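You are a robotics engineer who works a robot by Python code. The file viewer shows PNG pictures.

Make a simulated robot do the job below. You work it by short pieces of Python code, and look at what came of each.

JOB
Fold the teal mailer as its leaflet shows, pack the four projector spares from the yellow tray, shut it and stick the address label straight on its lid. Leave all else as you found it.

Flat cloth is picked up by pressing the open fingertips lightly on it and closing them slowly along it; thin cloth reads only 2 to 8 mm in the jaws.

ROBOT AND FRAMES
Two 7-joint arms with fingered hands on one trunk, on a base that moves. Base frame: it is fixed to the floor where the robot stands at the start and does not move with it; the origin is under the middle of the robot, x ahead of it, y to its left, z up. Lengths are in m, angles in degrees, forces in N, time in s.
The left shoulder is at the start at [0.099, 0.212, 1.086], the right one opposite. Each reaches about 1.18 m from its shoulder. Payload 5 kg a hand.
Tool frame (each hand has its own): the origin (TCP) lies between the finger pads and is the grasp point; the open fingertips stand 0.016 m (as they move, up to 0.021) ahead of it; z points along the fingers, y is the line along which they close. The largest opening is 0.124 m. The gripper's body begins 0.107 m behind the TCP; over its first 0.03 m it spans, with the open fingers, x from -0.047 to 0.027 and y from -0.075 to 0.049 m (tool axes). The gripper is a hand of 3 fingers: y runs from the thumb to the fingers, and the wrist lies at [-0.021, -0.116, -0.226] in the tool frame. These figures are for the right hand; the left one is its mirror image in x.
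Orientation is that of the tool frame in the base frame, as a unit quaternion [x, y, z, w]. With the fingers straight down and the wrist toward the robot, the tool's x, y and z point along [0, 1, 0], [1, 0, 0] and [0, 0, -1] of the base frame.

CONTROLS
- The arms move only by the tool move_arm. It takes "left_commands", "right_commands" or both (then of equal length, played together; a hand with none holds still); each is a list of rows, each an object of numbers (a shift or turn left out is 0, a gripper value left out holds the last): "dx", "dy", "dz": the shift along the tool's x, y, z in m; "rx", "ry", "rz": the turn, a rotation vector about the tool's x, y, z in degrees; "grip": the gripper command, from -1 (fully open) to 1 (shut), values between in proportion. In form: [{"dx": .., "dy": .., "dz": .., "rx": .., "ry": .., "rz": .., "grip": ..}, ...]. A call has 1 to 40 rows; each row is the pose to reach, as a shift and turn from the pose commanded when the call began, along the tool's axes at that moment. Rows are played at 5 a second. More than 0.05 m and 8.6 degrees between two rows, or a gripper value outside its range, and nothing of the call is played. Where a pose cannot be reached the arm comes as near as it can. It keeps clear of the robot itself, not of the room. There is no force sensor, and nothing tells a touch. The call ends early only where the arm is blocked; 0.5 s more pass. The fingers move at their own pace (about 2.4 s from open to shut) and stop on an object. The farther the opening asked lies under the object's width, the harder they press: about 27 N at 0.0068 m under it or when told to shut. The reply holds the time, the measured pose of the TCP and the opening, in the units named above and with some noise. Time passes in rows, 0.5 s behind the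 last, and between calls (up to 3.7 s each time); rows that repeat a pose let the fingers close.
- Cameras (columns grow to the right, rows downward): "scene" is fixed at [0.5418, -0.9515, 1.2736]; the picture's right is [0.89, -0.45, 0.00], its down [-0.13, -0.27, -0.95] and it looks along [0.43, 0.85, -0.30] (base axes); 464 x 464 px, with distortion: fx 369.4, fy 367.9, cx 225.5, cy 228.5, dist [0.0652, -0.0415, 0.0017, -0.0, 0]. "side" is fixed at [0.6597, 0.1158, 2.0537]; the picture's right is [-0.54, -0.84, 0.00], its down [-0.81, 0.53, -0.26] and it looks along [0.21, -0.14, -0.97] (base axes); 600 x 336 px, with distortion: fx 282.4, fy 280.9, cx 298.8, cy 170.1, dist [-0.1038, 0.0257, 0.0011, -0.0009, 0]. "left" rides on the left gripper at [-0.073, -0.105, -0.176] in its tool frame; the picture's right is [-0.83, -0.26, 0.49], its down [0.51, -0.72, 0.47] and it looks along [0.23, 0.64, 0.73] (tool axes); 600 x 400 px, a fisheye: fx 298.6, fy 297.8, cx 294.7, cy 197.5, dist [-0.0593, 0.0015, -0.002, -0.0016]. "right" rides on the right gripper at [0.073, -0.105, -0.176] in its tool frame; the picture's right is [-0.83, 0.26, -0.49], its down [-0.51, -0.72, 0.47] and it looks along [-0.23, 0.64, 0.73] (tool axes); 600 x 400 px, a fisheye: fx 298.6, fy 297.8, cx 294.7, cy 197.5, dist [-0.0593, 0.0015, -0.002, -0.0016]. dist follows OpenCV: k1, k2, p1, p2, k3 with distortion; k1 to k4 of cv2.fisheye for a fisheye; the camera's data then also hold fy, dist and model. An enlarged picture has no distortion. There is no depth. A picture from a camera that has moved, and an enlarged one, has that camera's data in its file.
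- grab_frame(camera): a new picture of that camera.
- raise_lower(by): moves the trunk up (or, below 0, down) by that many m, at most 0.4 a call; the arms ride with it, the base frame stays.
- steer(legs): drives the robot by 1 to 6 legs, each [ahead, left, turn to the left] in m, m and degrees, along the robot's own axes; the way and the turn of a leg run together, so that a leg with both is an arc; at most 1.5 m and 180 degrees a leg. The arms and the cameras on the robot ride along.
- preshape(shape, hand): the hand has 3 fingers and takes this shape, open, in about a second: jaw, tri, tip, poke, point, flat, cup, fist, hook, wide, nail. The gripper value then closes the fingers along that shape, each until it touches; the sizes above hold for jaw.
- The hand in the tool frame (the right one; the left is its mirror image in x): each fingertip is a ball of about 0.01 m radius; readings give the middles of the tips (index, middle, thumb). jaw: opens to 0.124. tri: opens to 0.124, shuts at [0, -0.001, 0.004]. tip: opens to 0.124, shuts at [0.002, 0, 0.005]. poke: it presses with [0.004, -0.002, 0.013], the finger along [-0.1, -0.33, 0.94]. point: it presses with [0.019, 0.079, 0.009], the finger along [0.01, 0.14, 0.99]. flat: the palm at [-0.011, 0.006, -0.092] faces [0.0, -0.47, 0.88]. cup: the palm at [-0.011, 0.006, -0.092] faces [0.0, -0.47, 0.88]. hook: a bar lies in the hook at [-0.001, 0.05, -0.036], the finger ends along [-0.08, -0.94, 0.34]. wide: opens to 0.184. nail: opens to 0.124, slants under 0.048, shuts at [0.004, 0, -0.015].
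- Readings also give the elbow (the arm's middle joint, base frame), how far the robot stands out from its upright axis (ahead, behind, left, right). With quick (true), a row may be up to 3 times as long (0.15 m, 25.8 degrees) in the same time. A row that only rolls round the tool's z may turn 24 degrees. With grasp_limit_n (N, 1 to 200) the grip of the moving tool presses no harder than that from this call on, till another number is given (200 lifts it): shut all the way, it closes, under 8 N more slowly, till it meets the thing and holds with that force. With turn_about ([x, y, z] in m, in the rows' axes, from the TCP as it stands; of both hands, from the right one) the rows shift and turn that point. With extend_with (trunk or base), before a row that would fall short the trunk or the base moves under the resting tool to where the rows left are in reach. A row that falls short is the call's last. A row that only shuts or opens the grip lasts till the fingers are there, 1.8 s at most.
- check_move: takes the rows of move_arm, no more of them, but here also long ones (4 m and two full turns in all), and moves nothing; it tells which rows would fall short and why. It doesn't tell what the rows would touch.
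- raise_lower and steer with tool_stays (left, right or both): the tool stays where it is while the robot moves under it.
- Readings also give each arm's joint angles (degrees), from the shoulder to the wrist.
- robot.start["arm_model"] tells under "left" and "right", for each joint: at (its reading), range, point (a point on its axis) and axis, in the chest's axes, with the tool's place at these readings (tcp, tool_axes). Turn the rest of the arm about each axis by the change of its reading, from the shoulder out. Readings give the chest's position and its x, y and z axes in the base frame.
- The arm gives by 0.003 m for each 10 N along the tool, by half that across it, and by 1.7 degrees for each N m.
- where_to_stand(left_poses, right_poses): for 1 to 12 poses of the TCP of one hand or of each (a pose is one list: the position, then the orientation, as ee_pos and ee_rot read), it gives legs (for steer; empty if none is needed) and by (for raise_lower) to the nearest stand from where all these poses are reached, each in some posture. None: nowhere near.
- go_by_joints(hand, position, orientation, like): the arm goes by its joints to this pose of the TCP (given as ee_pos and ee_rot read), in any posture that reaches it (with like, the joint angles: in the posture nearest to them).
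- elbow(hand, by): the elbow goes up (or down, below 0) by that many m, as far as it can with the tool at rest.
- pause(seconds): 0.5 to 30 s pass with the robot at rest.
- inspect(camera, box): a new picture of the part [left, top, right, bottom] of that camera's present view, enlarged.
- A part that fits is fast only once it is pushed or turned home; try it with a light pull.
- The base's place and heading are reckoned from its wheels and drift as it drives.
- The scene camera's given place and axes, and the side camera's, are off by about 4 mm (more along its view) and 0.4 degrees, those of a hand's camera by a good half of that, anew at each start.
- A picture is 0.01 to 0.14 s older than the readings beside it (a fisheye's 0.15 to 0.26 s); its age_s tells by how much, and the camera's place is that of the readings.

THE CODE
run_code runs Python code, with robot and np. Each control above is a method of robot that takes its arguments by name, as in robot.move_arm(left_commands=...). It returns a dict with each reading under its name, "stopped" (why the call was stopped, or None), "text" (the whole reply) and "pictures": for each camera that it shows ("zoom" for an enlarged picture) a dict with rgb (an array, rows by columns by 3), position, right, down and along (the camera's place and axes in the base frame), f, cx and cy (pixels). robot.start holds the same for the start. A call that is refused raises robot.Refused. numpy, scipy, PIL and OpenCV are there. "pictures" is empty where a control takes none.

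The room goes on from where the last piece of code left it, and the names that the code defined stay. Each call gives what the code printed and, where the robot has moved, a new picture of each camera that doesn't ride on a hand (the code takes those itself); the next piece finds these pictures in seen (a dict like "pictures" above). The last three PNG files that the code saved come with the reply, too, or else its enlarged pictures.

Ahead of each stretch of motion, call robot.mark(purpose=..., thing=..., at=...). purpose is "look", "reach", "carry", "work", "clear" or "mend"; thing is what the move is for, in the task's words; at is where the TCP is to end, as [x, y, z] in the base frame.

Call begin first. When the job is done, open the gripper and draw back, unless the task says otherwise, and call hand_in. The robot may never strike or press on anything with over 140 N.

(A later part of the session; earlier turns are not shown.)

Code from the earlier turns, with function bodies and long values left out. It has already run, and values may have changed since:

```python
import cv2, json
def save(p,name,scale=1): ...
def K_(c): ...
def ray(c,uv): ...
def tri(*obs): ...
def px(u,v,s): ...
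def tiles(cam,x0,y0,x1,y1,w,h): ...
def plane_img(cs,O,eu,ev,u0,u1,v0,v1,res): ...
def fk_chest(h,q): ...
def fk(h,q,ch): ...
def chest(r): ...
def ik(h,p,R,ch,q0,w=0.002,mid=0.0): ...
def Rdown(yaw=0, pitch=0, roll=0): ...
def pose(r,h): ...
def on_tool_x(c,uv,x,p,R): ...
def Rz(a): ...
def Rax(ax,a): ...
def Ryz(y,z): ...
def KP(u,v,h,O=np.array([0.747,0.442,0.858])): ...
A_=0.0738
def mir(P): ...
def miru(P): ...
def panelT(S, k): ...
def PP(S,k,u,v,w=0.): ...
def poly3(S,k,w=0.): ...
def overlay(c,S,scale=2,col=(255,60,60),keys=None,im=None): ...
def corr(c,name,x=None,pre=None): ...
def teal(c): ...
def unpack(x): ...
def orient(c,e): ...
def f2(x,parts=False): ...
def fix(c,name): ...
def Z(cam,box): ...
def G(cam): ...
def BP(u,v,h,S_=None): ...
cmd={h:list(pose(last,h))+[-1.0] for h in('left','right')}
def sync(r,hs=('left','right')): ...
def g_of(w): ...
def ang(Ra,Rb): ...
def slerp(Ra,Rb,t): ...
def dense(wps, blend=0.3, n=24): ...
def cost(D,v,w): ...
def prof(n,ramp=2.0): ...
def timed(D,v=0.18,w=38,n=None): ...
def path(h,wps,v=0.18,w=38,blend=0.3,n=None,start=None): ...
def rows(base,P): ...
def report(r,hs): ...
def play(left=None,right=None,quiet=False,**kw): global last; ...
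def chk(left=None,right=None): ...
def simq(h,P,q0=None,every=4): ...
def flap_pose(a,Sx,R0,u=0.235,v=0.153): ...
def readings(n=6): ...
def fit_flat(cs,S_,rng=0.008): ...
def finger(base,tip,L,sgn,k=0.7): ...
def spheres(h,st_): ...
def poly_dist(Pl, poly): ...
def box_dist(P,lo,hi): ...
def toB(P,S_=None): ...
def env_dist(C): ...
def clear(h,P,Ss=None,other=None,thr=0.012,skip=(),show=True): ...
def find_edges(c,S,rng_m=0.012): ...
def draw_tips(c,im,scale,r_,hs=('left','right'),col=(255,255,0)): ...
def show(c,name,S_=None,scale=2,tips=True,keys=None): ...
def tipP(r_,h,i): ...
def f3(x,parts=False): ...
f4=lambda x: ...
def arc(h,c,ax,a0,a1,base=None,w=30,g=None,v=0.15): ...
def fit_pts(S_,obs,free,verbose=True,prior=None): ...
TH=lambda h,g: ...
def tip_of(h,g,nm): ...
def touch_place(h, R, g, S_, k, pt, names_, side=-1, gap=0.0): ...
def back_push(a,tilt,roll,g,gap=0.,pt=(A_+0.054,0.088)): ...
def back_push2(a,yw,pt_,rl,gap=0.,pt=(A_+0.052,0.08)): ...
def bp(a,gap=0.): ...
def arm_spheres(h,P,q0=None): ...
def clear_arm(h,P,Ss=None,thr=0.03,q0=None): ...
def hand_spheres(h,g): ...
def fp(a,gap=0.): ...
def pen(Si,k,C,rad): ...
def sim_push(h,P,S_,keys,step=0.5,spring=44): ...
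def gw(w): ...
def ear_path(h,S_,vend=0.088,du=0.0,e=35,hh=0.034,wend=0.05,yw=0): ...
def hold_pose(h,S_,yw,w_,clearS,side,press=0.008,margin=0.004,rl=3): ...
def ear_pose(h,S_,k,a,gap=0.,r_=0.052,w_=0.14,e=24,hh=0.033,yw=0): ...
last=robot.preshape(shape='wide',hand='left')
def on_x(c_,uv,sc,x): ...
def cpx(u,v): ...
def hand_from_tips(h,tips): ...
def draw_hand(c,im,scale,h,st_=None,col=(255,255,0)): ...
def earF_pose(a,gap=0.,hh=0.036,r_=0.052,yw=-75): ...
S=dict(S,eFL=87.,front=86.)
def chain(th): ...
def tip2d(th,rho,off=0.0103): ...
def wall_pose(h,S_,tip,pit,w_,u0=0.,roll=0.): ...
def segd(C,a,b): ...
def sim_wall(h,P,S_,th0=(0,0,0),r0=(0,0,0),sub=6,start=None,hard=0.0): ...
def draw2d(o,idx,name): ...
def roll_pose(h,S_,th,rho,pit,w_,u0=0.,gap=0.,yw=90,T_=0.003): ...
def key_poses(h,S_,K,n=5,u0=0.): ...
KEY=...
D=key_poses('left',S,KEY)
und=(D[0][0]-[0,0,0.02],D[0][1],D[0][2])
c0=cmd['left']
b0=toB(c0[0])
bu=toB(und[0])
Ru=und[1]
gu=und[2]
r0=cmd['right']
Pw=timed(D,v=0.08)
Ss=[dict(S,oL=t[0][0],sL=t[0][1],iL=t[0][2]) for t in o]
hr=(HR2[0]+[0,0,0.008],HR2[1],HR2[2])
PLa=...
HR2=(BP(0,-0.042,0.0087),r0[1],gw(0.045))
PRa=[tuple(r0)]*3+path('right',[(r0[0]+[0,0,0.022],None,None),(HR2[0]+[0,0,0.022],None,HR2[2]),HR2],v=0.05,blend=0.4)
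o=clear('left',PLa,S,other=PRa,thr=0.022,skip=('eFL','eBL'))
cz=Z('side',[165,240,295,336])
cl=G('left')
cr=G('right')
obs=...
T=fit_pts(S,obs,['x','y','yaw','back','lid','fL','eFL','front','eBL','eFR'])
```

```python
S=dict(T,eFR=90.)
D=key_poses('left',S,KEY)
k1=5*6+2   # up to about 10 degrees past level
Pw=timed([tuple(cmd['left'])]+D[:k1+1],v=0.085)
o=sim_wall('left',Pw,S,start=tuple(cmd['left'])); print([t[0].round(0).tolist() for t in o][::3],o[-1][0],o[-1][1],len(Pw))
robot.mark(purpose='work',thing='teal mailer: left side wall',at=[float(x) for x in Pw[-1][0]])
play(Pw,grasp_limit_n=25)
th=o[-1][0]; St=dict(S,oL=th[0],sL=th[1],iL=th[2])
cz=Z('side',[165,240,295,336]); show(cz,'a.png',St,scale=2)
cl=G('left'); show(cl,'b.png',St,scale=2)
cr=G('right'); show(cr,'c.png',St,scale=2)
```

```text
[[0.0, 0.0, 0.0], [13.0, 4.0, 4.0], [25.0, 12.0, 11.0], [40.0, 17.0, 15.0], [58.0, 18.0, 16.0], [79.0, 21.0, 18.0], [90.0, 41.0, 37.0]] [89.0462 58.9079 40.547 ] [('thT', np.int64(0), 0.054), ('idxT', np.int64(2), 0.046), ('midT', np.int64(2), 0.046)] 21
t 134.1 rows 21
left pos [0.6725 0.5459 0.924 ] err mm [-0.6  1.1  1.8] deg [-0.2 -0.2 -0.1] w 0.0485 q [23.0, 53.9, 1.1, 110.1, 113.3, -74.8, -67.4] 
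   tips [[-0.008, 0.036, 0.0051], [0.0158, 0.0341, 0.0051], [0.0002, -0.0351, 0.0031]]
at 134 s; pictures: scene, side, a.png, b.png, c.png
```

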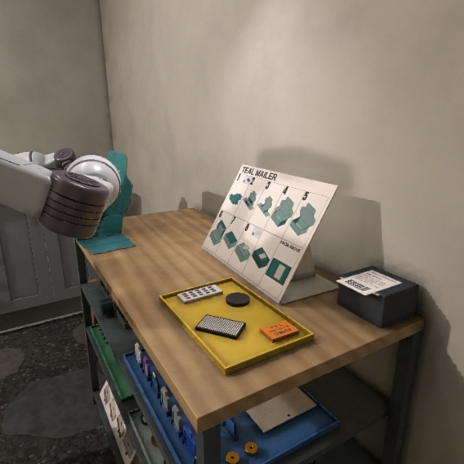

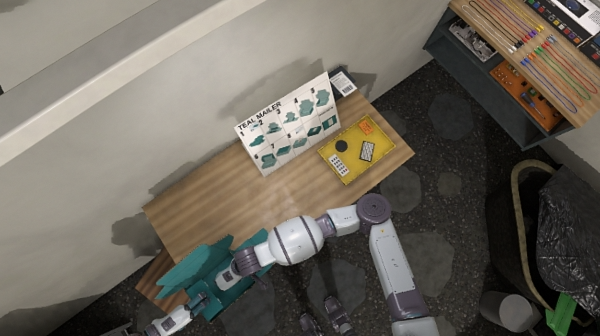

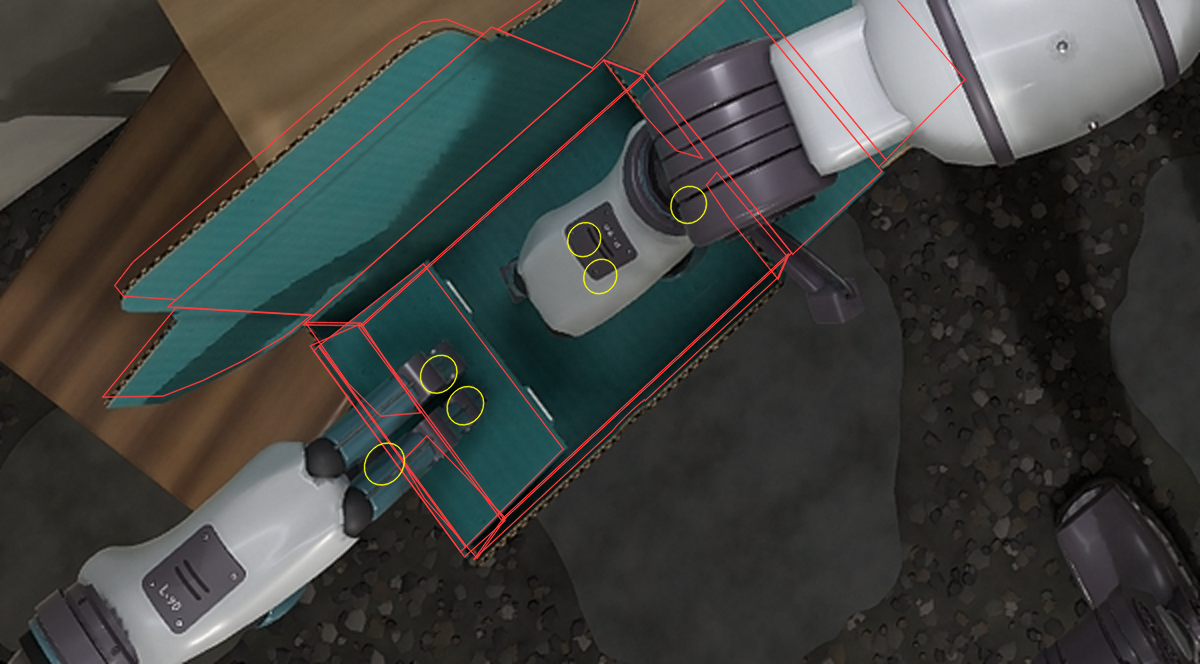

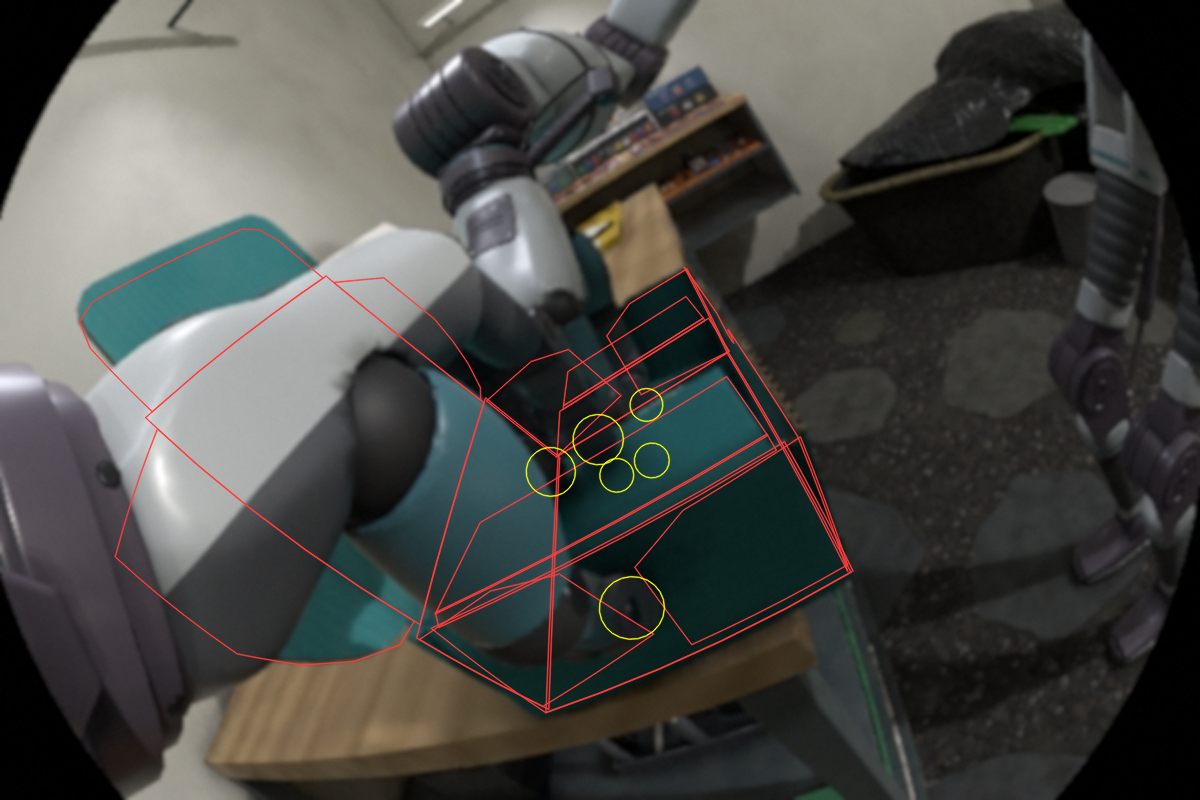

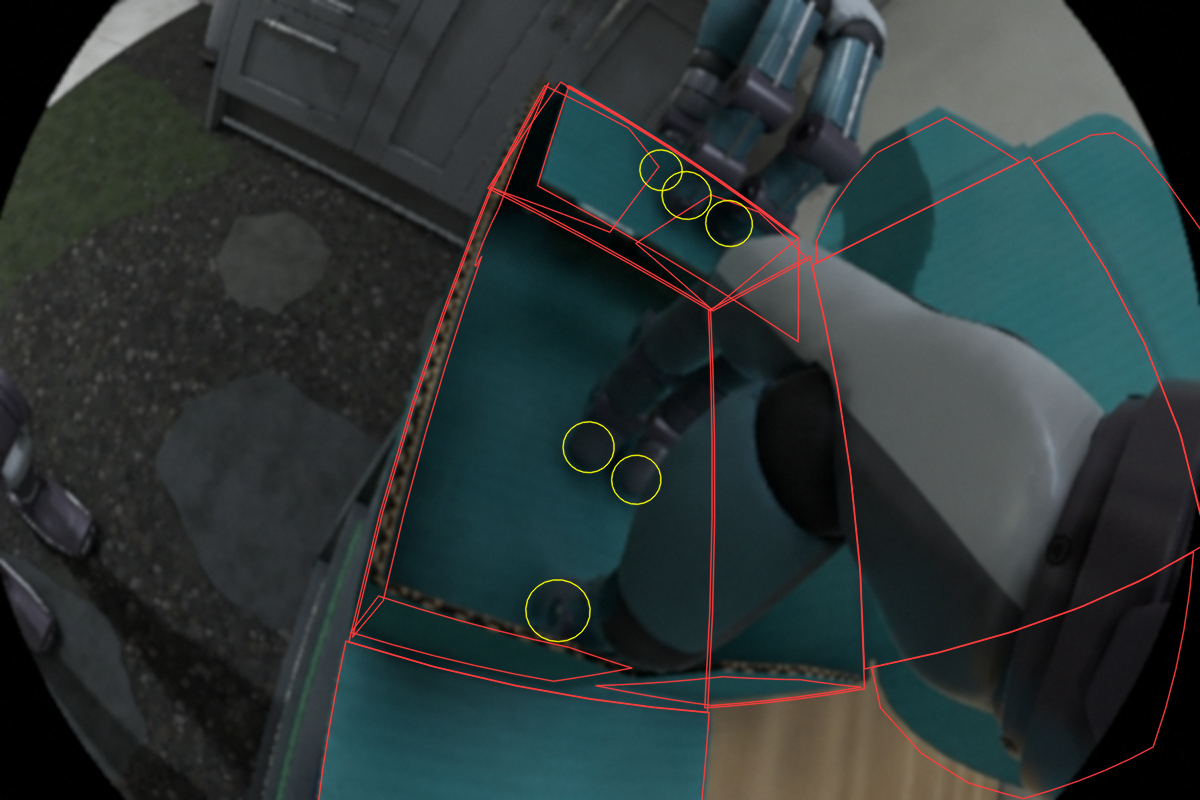

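```python
rest=D[k1:]
# even steps in the fold angle, so the fingers keep up
Pw=[rest[i] for i in (2,4,6,8,10,12,13,14,15,16,17,18)]
fin=(Pw[-1][0],Pw[-1][1],1.0)
Pw+=[fin,fin]
print([(toB(p_[0]).round(3).tolist(),round(p_[2],2)) for p_ in Pw])
robot.mark(purpose='work',thing='teal mailer: left inner side panel',at=[float(x) for x in Pw[-1][0]])
play(Pw,grasp_limit_n=25)
St=dict(S,oL=90,sL=90,iL=90)
cz=Z('side',[165,240,295,336]); show(cz,'a.png',St,scale=2)
cl=G('left'); show(cl,'b.png',St,scale=2)
cr=G('right'); show(cr,'c.png',None,scale=2,tips=False)
```

```text
[([-0.004, 0.096, 0.064], 0.49), ([-0.004, 0.096, 0.059], 0.52), ([-0.004, 0.097, 0.054], 0.55), ([-0.004, 0.099, 0.049], 0.59), ([-0.004, 0.101, 0.045], 0.65), ([-0.004, 0.103, 0.041], 0.72), ([-0.004, 0.105, 0.04], 0.75), ([-0.004, 0.106, 0.038], 0.78), ([-0.004, 0.107, 0.037], 0.82), ([-0.004, 0.109, 0.036], 0.85), ([-0.004, 0.11, 0.035], 0.88), ([-0.004, 0.111, 0.034], 0.91), ([-0.004, 0.111, 0.034], 1.0), ([-0.004, 0.111, 0.034], 1.0)]
t 142.2 rows 14
left pos [0.6724 0.552  0.9063] err mm [ 1.4 -7.3 19.2] deg [-2.7 -1.1 -0.3] w 0.0454 q [33.0, 60.2, -11.8, 116.2, 94.3, -76.9, -53.1] 
   tips [[-0.0092, 0.033, 0.0044], [0.015, 0.0354, 0.0037], [-0.0014, -0.028, 0.0033]]
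at 143 s; pictures: scene, side, a.png, b.png, c.png
```

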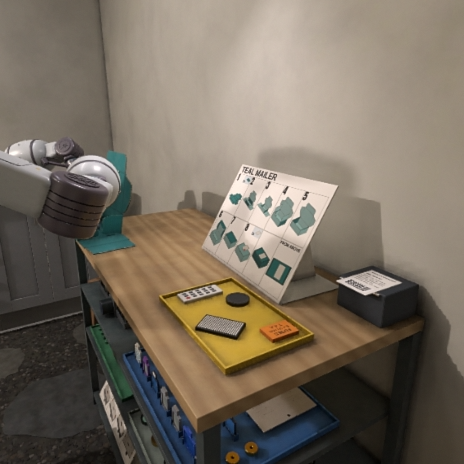

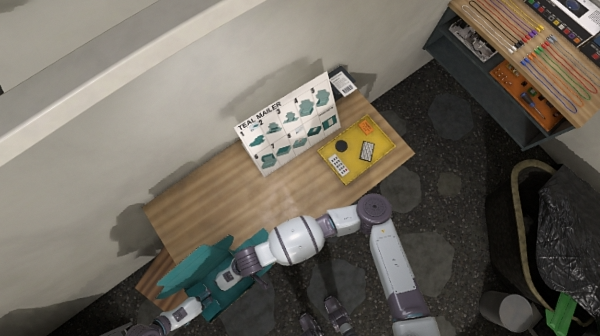

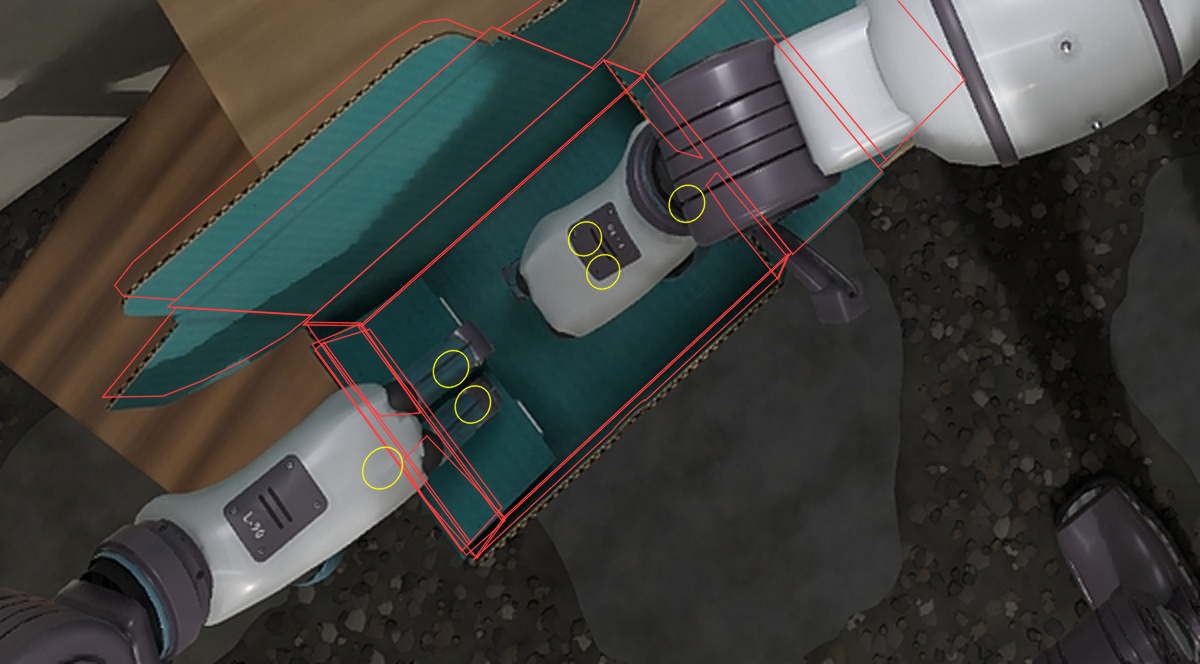

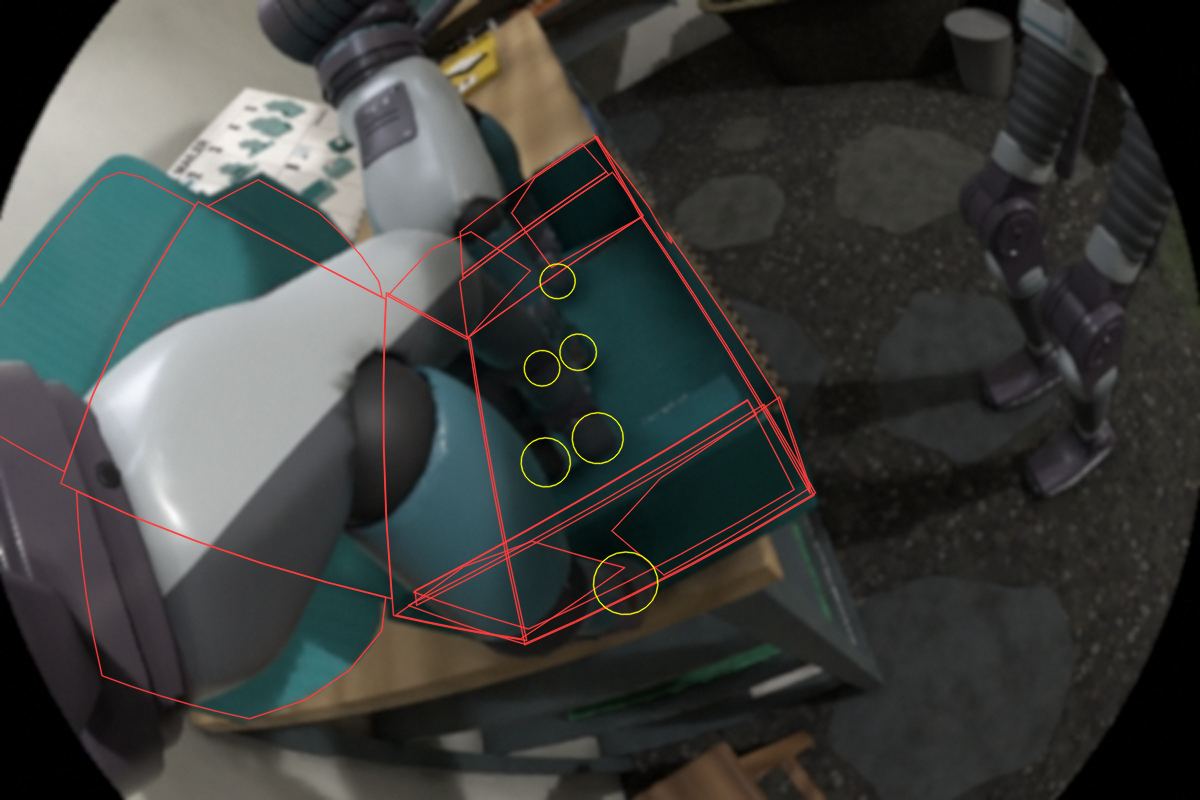

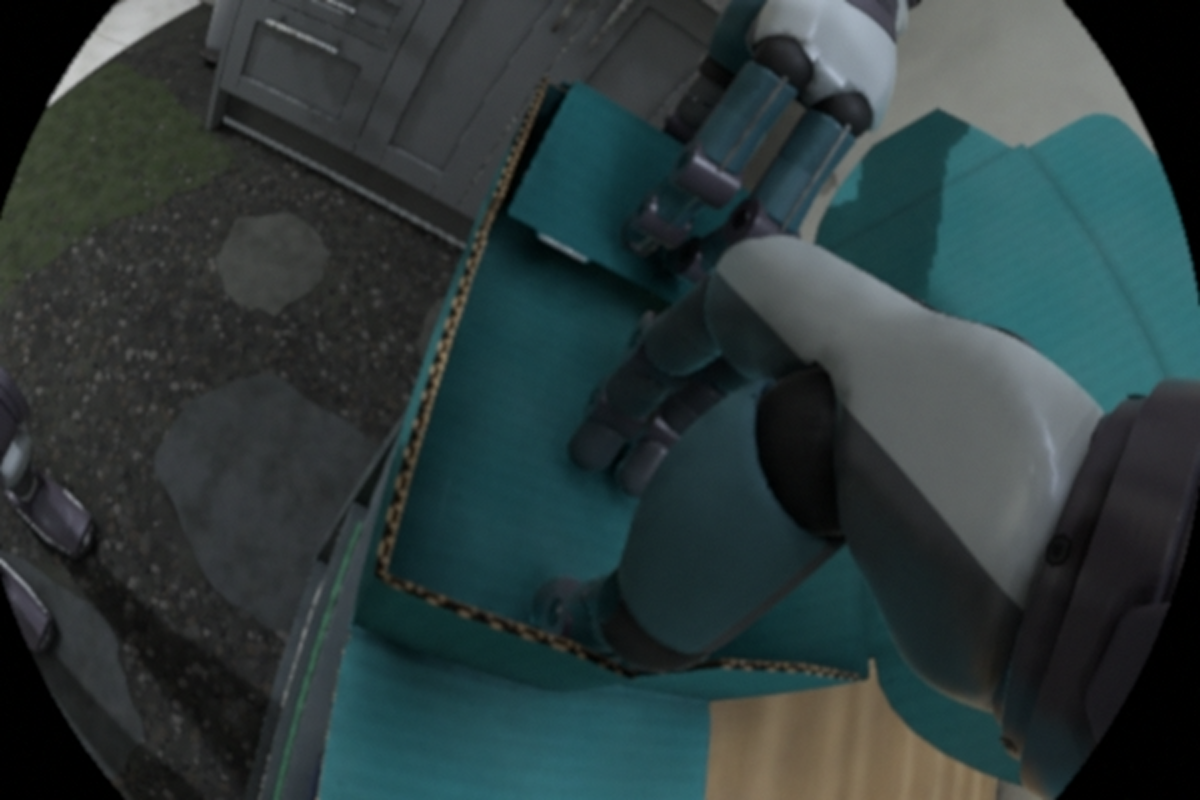

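```python
def gam(im,g=0.55): return (255*(im/255.)**g).astype(np.uint8)
z1=Z('right',[225,20,385,170]); save(gam(cv2.resize(z1['rgb'],None,fx=1.6,fy=1.6,interpolation=cv2.INTER_CUBIC)),'a.png')
z2=Z('side',[190,275,240,325]); save(gam(cv2.resize(z2['rgb'],None,fx=2,fy=2,interpolation=cv2.INTER_CUBIC),0.7),'b.png')
z3=Z('left',[280,150,430,300]); save(gam(cv2.resize(z3['rgb'],None,fx=1.6,fy=1.6,interpolation=cv2.INTER_CUBIC)),'c.png')
print(z1['rgb'].shape,z2['rgb'].shape,z3['rgb'].shape)
p,R=pose(last,'left'); print([toB(p+R@np.array(t)).round(4) for t in last['left_fingertips']]); print(last['text'])
```

```text
(600, 600, 3) (332, 600, 3) (600, 600, 3)
[array([-0.0127,  0.0709,  0.0506]), array([0.0114, 0.0684, 0.0517]), array([-0.0046,  0.1318,  0.0488])]
t: 142.2
left_ee_pos: [0.6724, 0.552, 0.9063]
left_ee_rot: [0.997, 0.071, 0.008, 0.024]
left_width: 0.0454
left_shape: wide
left_fingertips: [[-0.0092, 0.033, 0.0044], [0.015, 0.0354, 0.0037], [-0.0014, -0.028, 0.0033]]
left_joint angles: [33.0, 60.2, -11.8, 116.2, 94.3, -76.9, -53.1]
left_elbow: [0.2805, 0.8674, 1.047]
right_ee_pos: [0.6968, 0.3952, 0.8699]
right_ee_rot: [0.022, 0.999, 0.005, 0.029]
right_width: 0.0465
right_shape: wide
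right_fingertips: [[0.008, 0.0316, 0.0054], [-0.0151, 0.0321, 0.0052], [-0.0007, -0.0324, 0.003]]
right_joint angles: [87.1, 26.7, -83.6, 109.7, 68.0, -54.8, -8.1]
right_elbow: [0.6046, -0.1511, 1.0888]
left joints allow a turn about the tool's z of: [150.0, -130.0]
trunk travel left (down, up): [-0.473, 0.091]
robot x, y, heading: [0.1437, 0.2412, -0.1]
stands out: [0.621, 0.26, 0.717, 0.472]
chest position: [0.1818, 0.2393, 1.2897]
chest axes: [[0.9198, -0.0014, -0.3925], [0.0025, 1.0, 0.0022], [0.3925, -0.003, 0.9198]]
at 146 s; pictures: a.png, b.png, c.png
```

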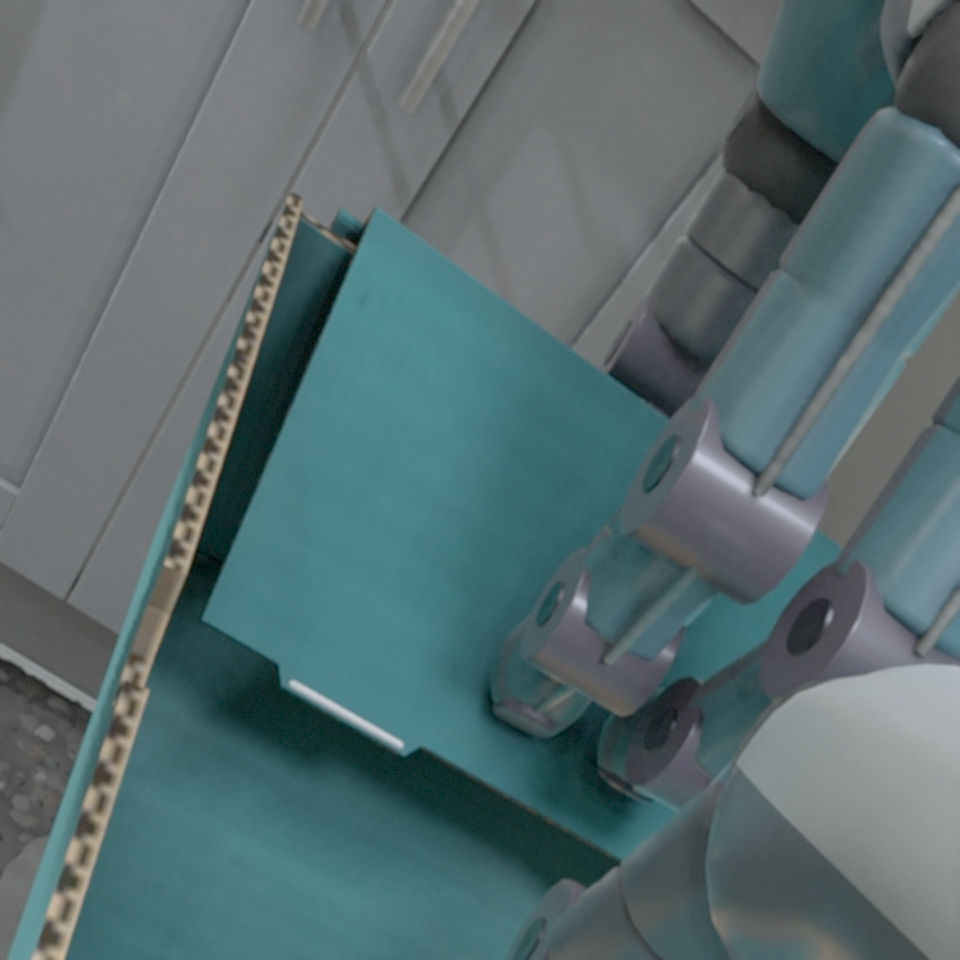

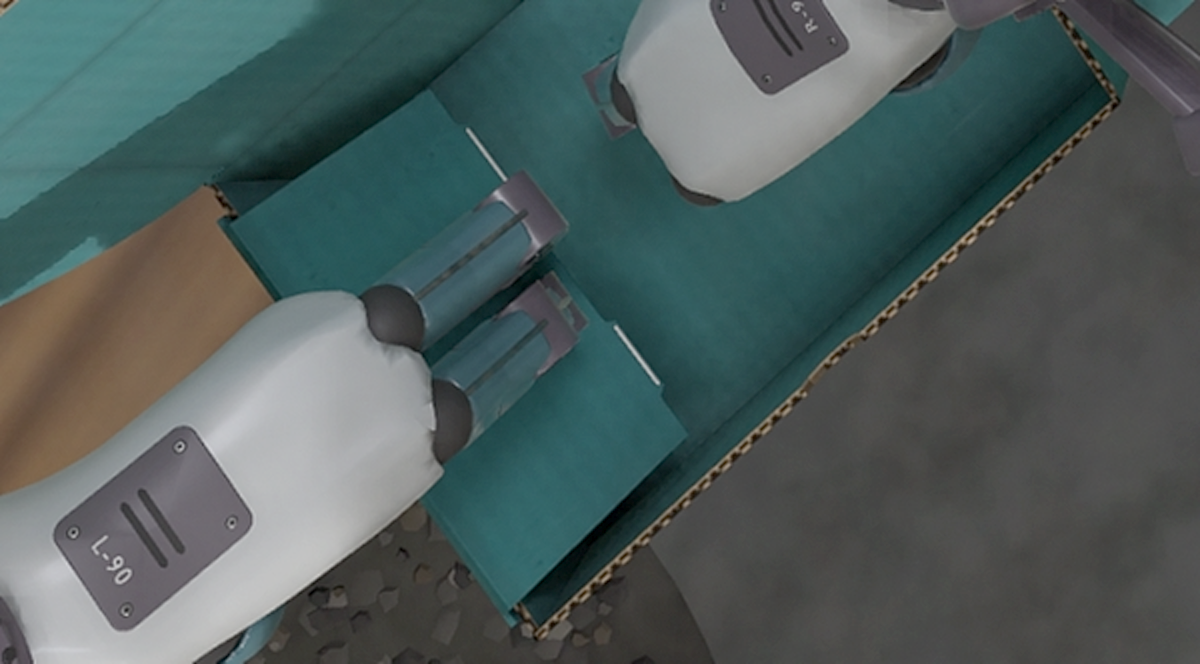

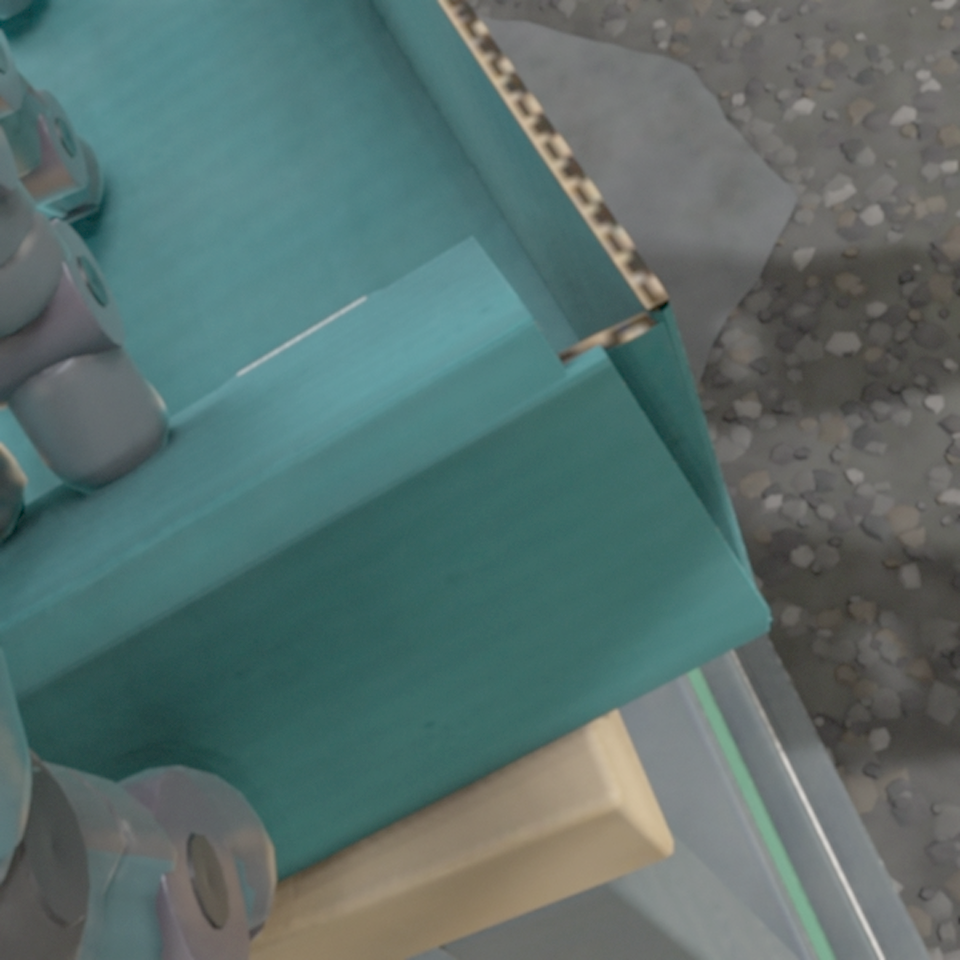

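```python
for nm_,o_ in (('inner front corner',[(z3,px(472,238,1.6)),(z1,px(203,620,1.6)),(z2,px(686,435,2))]),('hinge3 front',[(z3,px(535,320,1.6)),(z1,px(377,209,1.6))]),('outer top front',[(z3,px(605,350,1.6)),(z1,px(342,210,1.6)),(z2,px(512,625,2))]),('front wall top',[(z3,px(660,303,1.6)),(z1,px(294,200,1.6)),(z2,px(537,634,2))]),('tab a',[(z3,px(366,297,1.6)),(z1,px(290,683,1.6)),(z2,px(660,384,2))]),('tab b',[(z3,px(238,375,1.6)),(z1,px(402,748,1.6)),(z2,px(615,325,2))])):
    P_,res=tri(*o_); print(nm_,toB(P_).round(4),(res*1000).round(1))
def onh(c_,uv,h): 
    d=ray(c_,uv); return toB(c_['position']+d*((S['O'][2]+h-c_['position'][2])/d[2])).round(4)
print('back ear root',onh(z2,px(208,187,2),0.069),'back ear at panel',onh(z2,px(236,216,2),0.071),'outer top back',onh(z2,px(219,220,2),0.073),'hinge3 back',onh(z2,px(231,224,2),0.077),'inner back corner',onh(z2,px(429,90,2),0.035))
print('front ear root',onh(z2,px(535,632,2),0.07),'front ear at panel',onh(z2,px(517,605,2),0.07))
print('outer bottom front',onh(z3,px(770,618,1.6),0.0))
save(gam(cv2.resize(z2['rgb'][70:140,85:155],None,fx=12,fy=12,interpolation=cv2.INTER_CUBIC),0.7),'a.png')
```

```text
inner front corner [-0.0675  0.0598  0.0283] [0.7 0.9 1.6]
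hinge3 front [-0.0698  0.1125  0.0766] [0.4 0.4]
outer top front [-0.0747  0.1163  0.0713] [0.3 1.1 1.3]
front wall top [-0.0819  0.1133  0.0693] [0.3 0.8 1. ]
tab a [-0.05    0.0577  0.0272] [1.1 0.9 1.9]
tab b [-0.0271  0.0577  0.0271] [0.9 0.8 1.6]
back ear root [0.0847 0.1134 0.069 ] back ear at panel [0.0719 0.1111 0.071 ] outer top back [0.0742 0.1149 0.073 ] hinge3 back [0.0702 0.1112 0.077 ] inner back corner [0.066 0.057 0.035]
front ear root [-0.082   0.1128  0.07  ] front ear at panel [-0.0726  0.1124  0.07  ]
outer bottom front [-0.0735  0.1184  0.    ]
at 146 s; pictures: a.png
```

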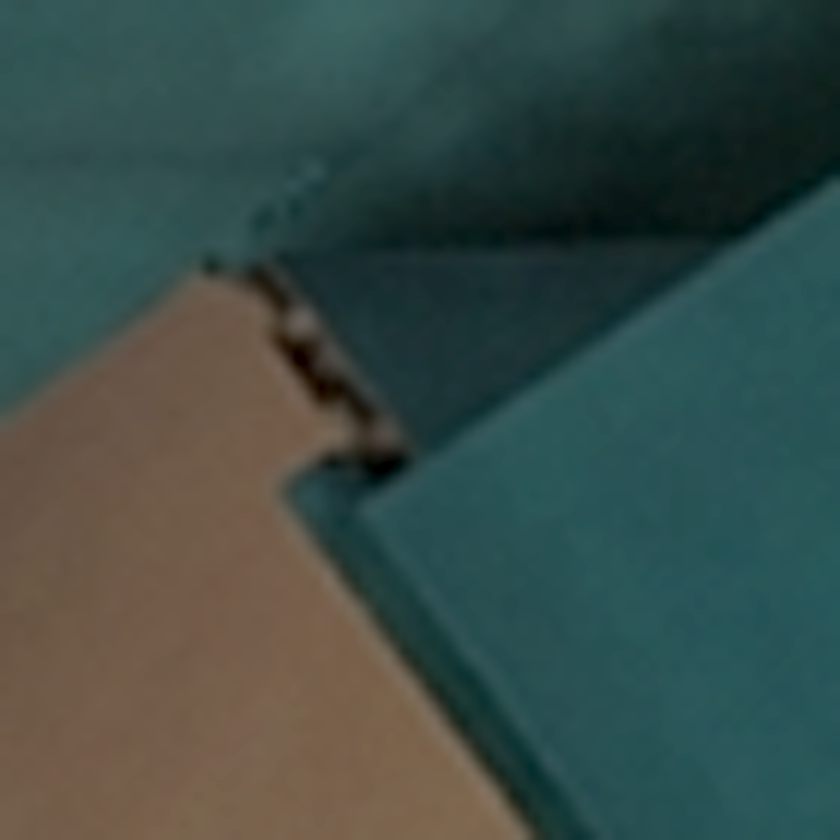

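```python
S=dict(S,back=81.,lid=-1.,front=84.,eBR=90.,oL=90,sL=27,iL=72)
def eartop_pose(S_,bk,gap=0.,r_=0.038,roll=12,w_=0.045,yw=85):
    R=Rdown(S_['yaw']+yw,0,roll); g=gw(w_); C,rad,nm=hand_spheres('right',g); Si=dict(S_,back=bk)
    Pt=PP(Si,'eBR',A_+0.0677+0.0093+gap,-(0.1125+r_),-0.001)
    return (Pt-R@C[nm.index('idxT')],R,g),Si
for roll in (12,-12):
    st_,Si=eartop_pose(S,91,roll=roll); print(roll,toB(st_[0]).round(3),(st_[1][:,2]@Rz(S['yaw'])).round(2),end=' '); clear('right',[st_],Si,other=[cmd['left']],thr=0.02)
```

```text
12 [ 0.041 -0.145  0.078] [-0.21  0.02 -0.98] right 1 rows: back/mid2 2@0, back/mid3 1@0, back/midT 4@0, eBR/idx2 13@0, eBR/idx3 7@0, eBR/idxT -1@0, eBR/mid2 7@0, eBR/mid3 -1@0, eBR/midT -7@0, fR/idx1 4@0, fR/idx2 15@0, fR/mid1 -1@0, fR/mid2 -4@0, fR/mid3 0@0, fR/midT 5@0, fR/palm -13@0, fR/th1 -3@0, fR/th2 18@0, lid/idx1 6@0, lid/idx2 14@0, lid/mid1 -10@0, lid/mid2 -12@0, lid/mid3 0@0, lid/midT 7@0, lid/palm -6@0, tuck/palm 16@0
-12 [ 0.039 -0.145  0.081] [ 0.21 -0.02 -0.98] right 1 rows: back/mid2 14@0, back/mid3 11@0, back/midT 7@0, eBR/idx2 14@0, eBR/idx3 7@0, eBR/idxT -1@0, eBR/mid2 17@0, eBR/mid3 9@0, eBR/midT 2@0, fR/mid1 11@0, fR/mid2 2@0, fR/mid3 3@0, fR/midT 4@0, fR/palm 16@0, lid/mid1 4@0, lid/mid2 1@0, lid/mid3 3@0, lid/midT 7@0, lid/palm 17@0
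at 146 s; pictures: none, as the robot has not moved
```

```python
def eartop_pose(S_,bk,gap=0.,r_=0.036,roll=-12,w_=0.045,yw=85):
    R=Rdown(S_['yaw']+yw,0,roll); g=gw(w_); C,rad,nm=hand_spheres('right',g); Si=dict(S_,back=bk)
    Pt=PP(Si,'eBR',A_+0.068+0.0093+gap,-(0.1125+r_),-0.001)
    return (Pt-R@C[nm.index('midT')],R,g),Si
st_,Si=eartop_pose(S,91); print(toB(st_[0]).round(3),end=' '); clear('right',[st_],Si,other=[cmd['left']],thr=0.02)
hv,_=eartop_pose(S,81,gap=0.012)
r0=cmd['right']; b=toB(r0[0]); bh=toB(hv[0])
PRa=path('right',[(BP(b[0],b[1]+0.008,0.04),None,None),(BP(b[0]+0.003,b[1]+0.004,0.105),slerp(r0[1],hv[1],0.3),None),(BP(bh[0]-0.004,bh[1]+0.005,0.108),hv[1],None),hv],v=0.14,blend=0.35)
clear('right',PRa,S,other=[D[k1]],thr=0.014,skip=('table','base'))
pl,Rl=pose(last,'left')
PLa=path('left',[(pl+[0,0,-0.004],slerp(cmd['left'][1],D[k1][1],0.25),gw(0.046)),D[k1]],v=0.05,w=25)
print(len(PLa),len(PRa),[toB(p_[0]).round(3).tolist() for p_ in PLa]); chk(PLa,PRa)
```

```text
[ 0.017 -0.143  0.077] right 1 rows: eBR/idx2 16@0, eBR/idx3 10@0, eBR/idxT 2@0, eBR/mid2 15@0, eBR/mid3 8@0, eBR/midT -1@0, eFR/idx3 19@0, eFR/idxT 15@0
right 9 rows: eBR/idxT 8@8, eBR/midT 11@8, eBR/th2 14@0, eFR/th1 6@0, eFR/th2 2@0, eFR/th3 11@0
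9 9 [[-0.004, 0.11, 0.036], [-0.004, 0.108, 0.041], [-0.004, 0.106, 0.045], [-0.003, 0.104, 0.051], [-0.004, 0.102, 0.056], [-0.004, 0.1, 0.06], [-0.004, 0.098, 0.065], [-0.004, 0.097, 0.068], [-0.004, 0.097, 0.069]]
every row is in reach
left fingertips at the last pose, as now bent (base frame): [[0.67, 0.512, 0.933], [0.694, 0.514, 0.935], [0.67, 0.569, 0.908]]
right fingertips at the last pose, as now bent (base frame): [[0.736, 0.345, 0.94], [0.758, 0.346, 0.945], [0.747, 0.28, 0.943]]
at 148 s; pictures: scene, side
```

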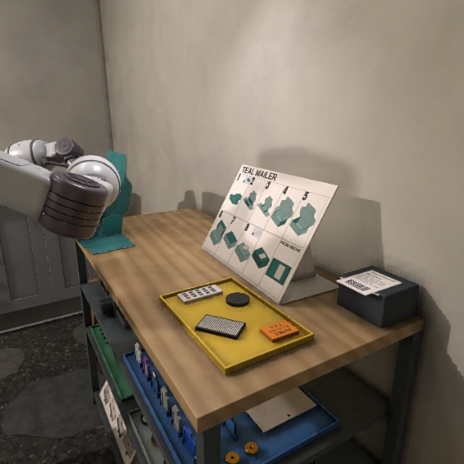

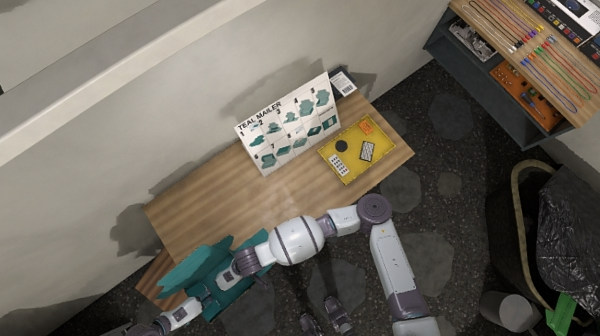

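```python
robot.mark(purpose='mend',thing='teal mailer: square the back wall so the inner panel passes its ear',at=[float(x) for x in PRa[-1][0]])
PLa=path('left',[(pl+[0,0,-0.004],slerp(cmd['left'][1],D[k1][1],0.25),gw(0.048)),D[k1]],v=0.06,w=38)
play(PLa,[tuple(r0)]*(len(PLa)-2)+PRa)
cz=Z('side',[165,240,295,336]); show(cz,'a.png',S,scale=2)
cl=G('left'); show(cl,'b.png',S,scale=2)
cr=G('right'); show(cr,'c.png',S,scale=2)
```

```text
t 152.3 rows 15
left pos [0.6754 0.546  0.9235] err mm [2.3 1.2 1.3] deg [-0.1 -0.1 -0.1] w 0.0494 q [22.9, 54.8, 0.4, 110.1, 113.8, -73.8, -67.8] 
   tips [[-0.0083, 0.0343, 0.0049], [0.0159, 0.0336, 0.0041], [-0.0002, -0.0355, 0.0032]]
right pos [0.7446 0.3136 0.9485] err mm [0.1 0.6 1.8] deg [ 0.  -0.1 -0.3] w 0.0453 q [92.5, 36.1, -79.6, 114.6, 75.2, -56.3, -21.5] 
   tips [[0.0085, 0.033, 0.0049], [-0.0151, 0.0321, 0.0052], [0.0007, -0.0345, 0.0041]]
at 152 s; pictures: scene, side, a.png, b.png, c.png
```

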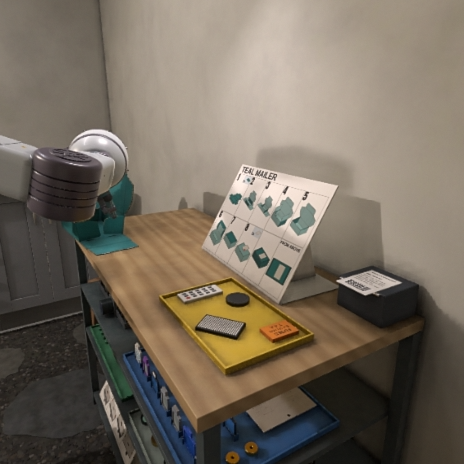

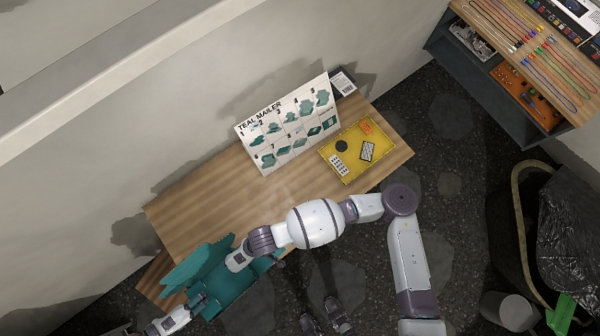

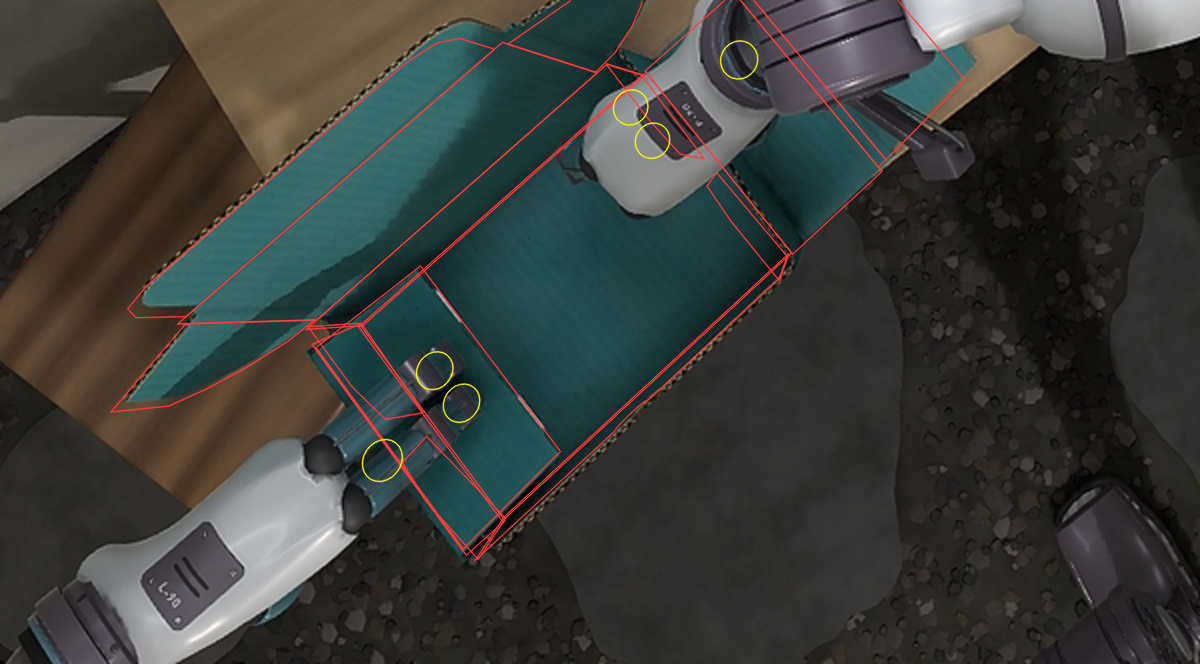

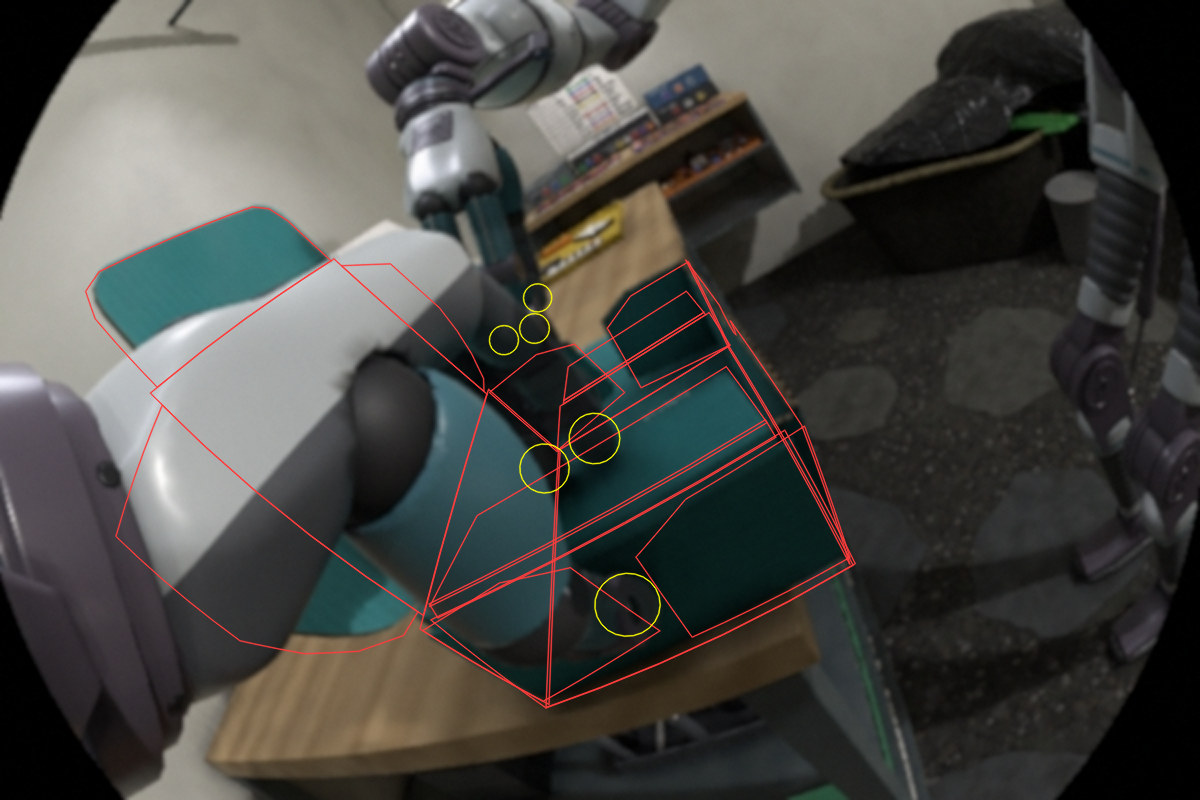

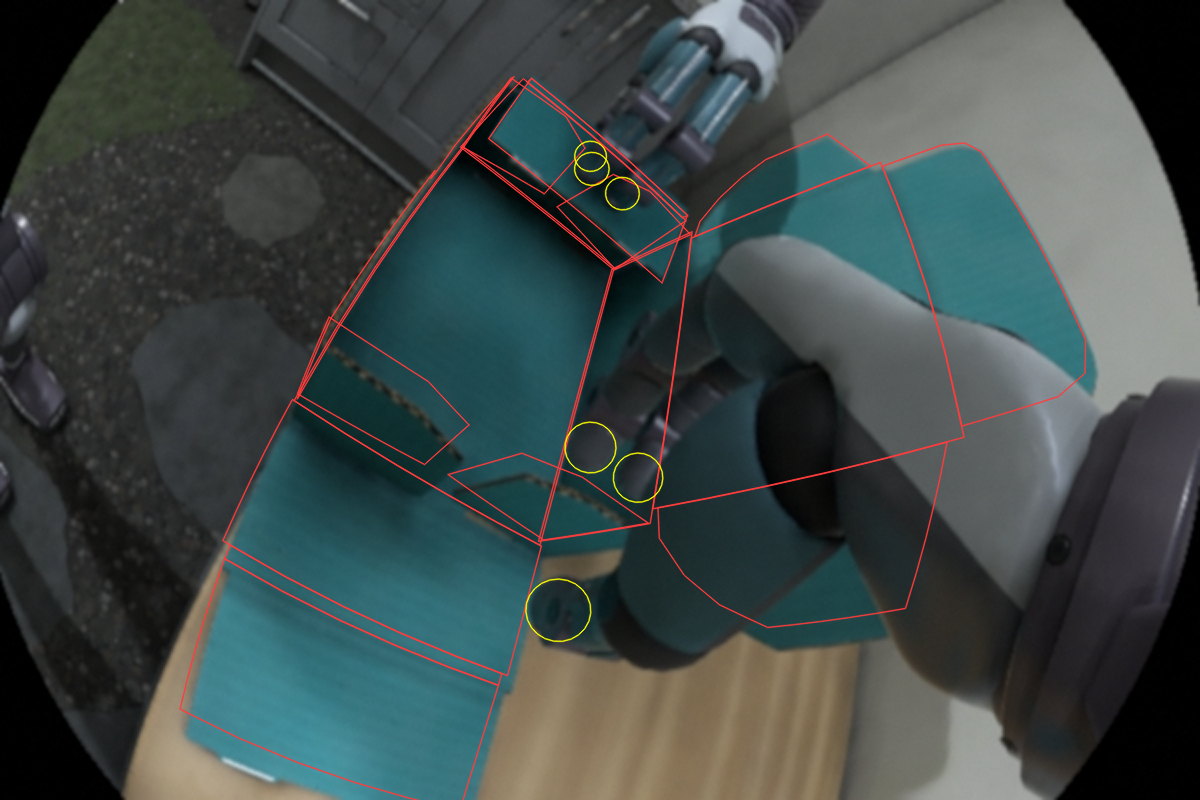

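```python
obs=[(cr,2,(425,410),'eFR',(-0.141,-0.1574)),(cr,2,(463,457),'eFR',(-0.1283,-0.1816)),(cr,2,(420,493),'eFR',(-0.0774,-0.1816)),(cr,2,(530,477),'eBR',(0.141,-0.1574)),(cr,2,(457,492),'eBR',(0.1283,-0.1816)),(cr,2,(512,692),'oR',(0.0748,-0.1888)),(cr,2,(186,735),'iR',(-0.0678,-0.2654)),(cr,2,(540,556),'oR',(0.0748,-0.1146)),(cr,2,(826,137),'fL',(0.2618,0.1675)),(cr,2,(778,649),'fR',(0.2088,-0.1675)),
(cz,2,(975,60),'iR',(-0.0678,-0.2654)),(cz,2,(793,266),'front',(-0.1458,-0.1125)),(cz,2,(128,399),'fL',(0.2618,0.1675)),(cz,2,(307,351),'oL',(0.0748,0.1888)),(cz,2,(464,558),'oL',(-0.0748,0.1888)),(cz,2,(622,52),'back',(0.1461,-0.1125)),(cz,2,(561,453),'iL',(-0.0678,0.2654)),(cl,2,(856,560),'oL',(-0.0748,0.1146)),(cl,2,(545,701),'oL',(0.0748,0.1146))]
T=fit_pts(S,obs,['x','y','yaw','back','lid','fL','eBR','front','eFR','oL','iL'])
print(toB(T['O'])); show(cz,'a.png',T,scale=2); show(cr,'b.png',T,scale=2)
z1=Z('right',[200,190,340,290]); show(z1,'c.png',T,scale=1.6,keys=['eBR','eFR','back'])
```

```text
{'x': 0.6933, 'y': 0.4417, 'yaw': 9.5, 'back': 94.4, 'lid': -31.9, 'fL': 18.3, 'eBR': 80.8, 'front': 82.2, 'eFR': 84.4, 'oL': 81.5, 'iL': 89.3} res mm [ 2.2  0.7  0.1  9.5  5.4  1.1  0.7  2.2  1.3  6.3  4.1  2.   0.7  0.3  1.  14.6  2.1  6.3  3. ]
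[ 0.0011 -0.0081  0.    ]
at 152 s; pictures: a.png, b.png, c.png
```

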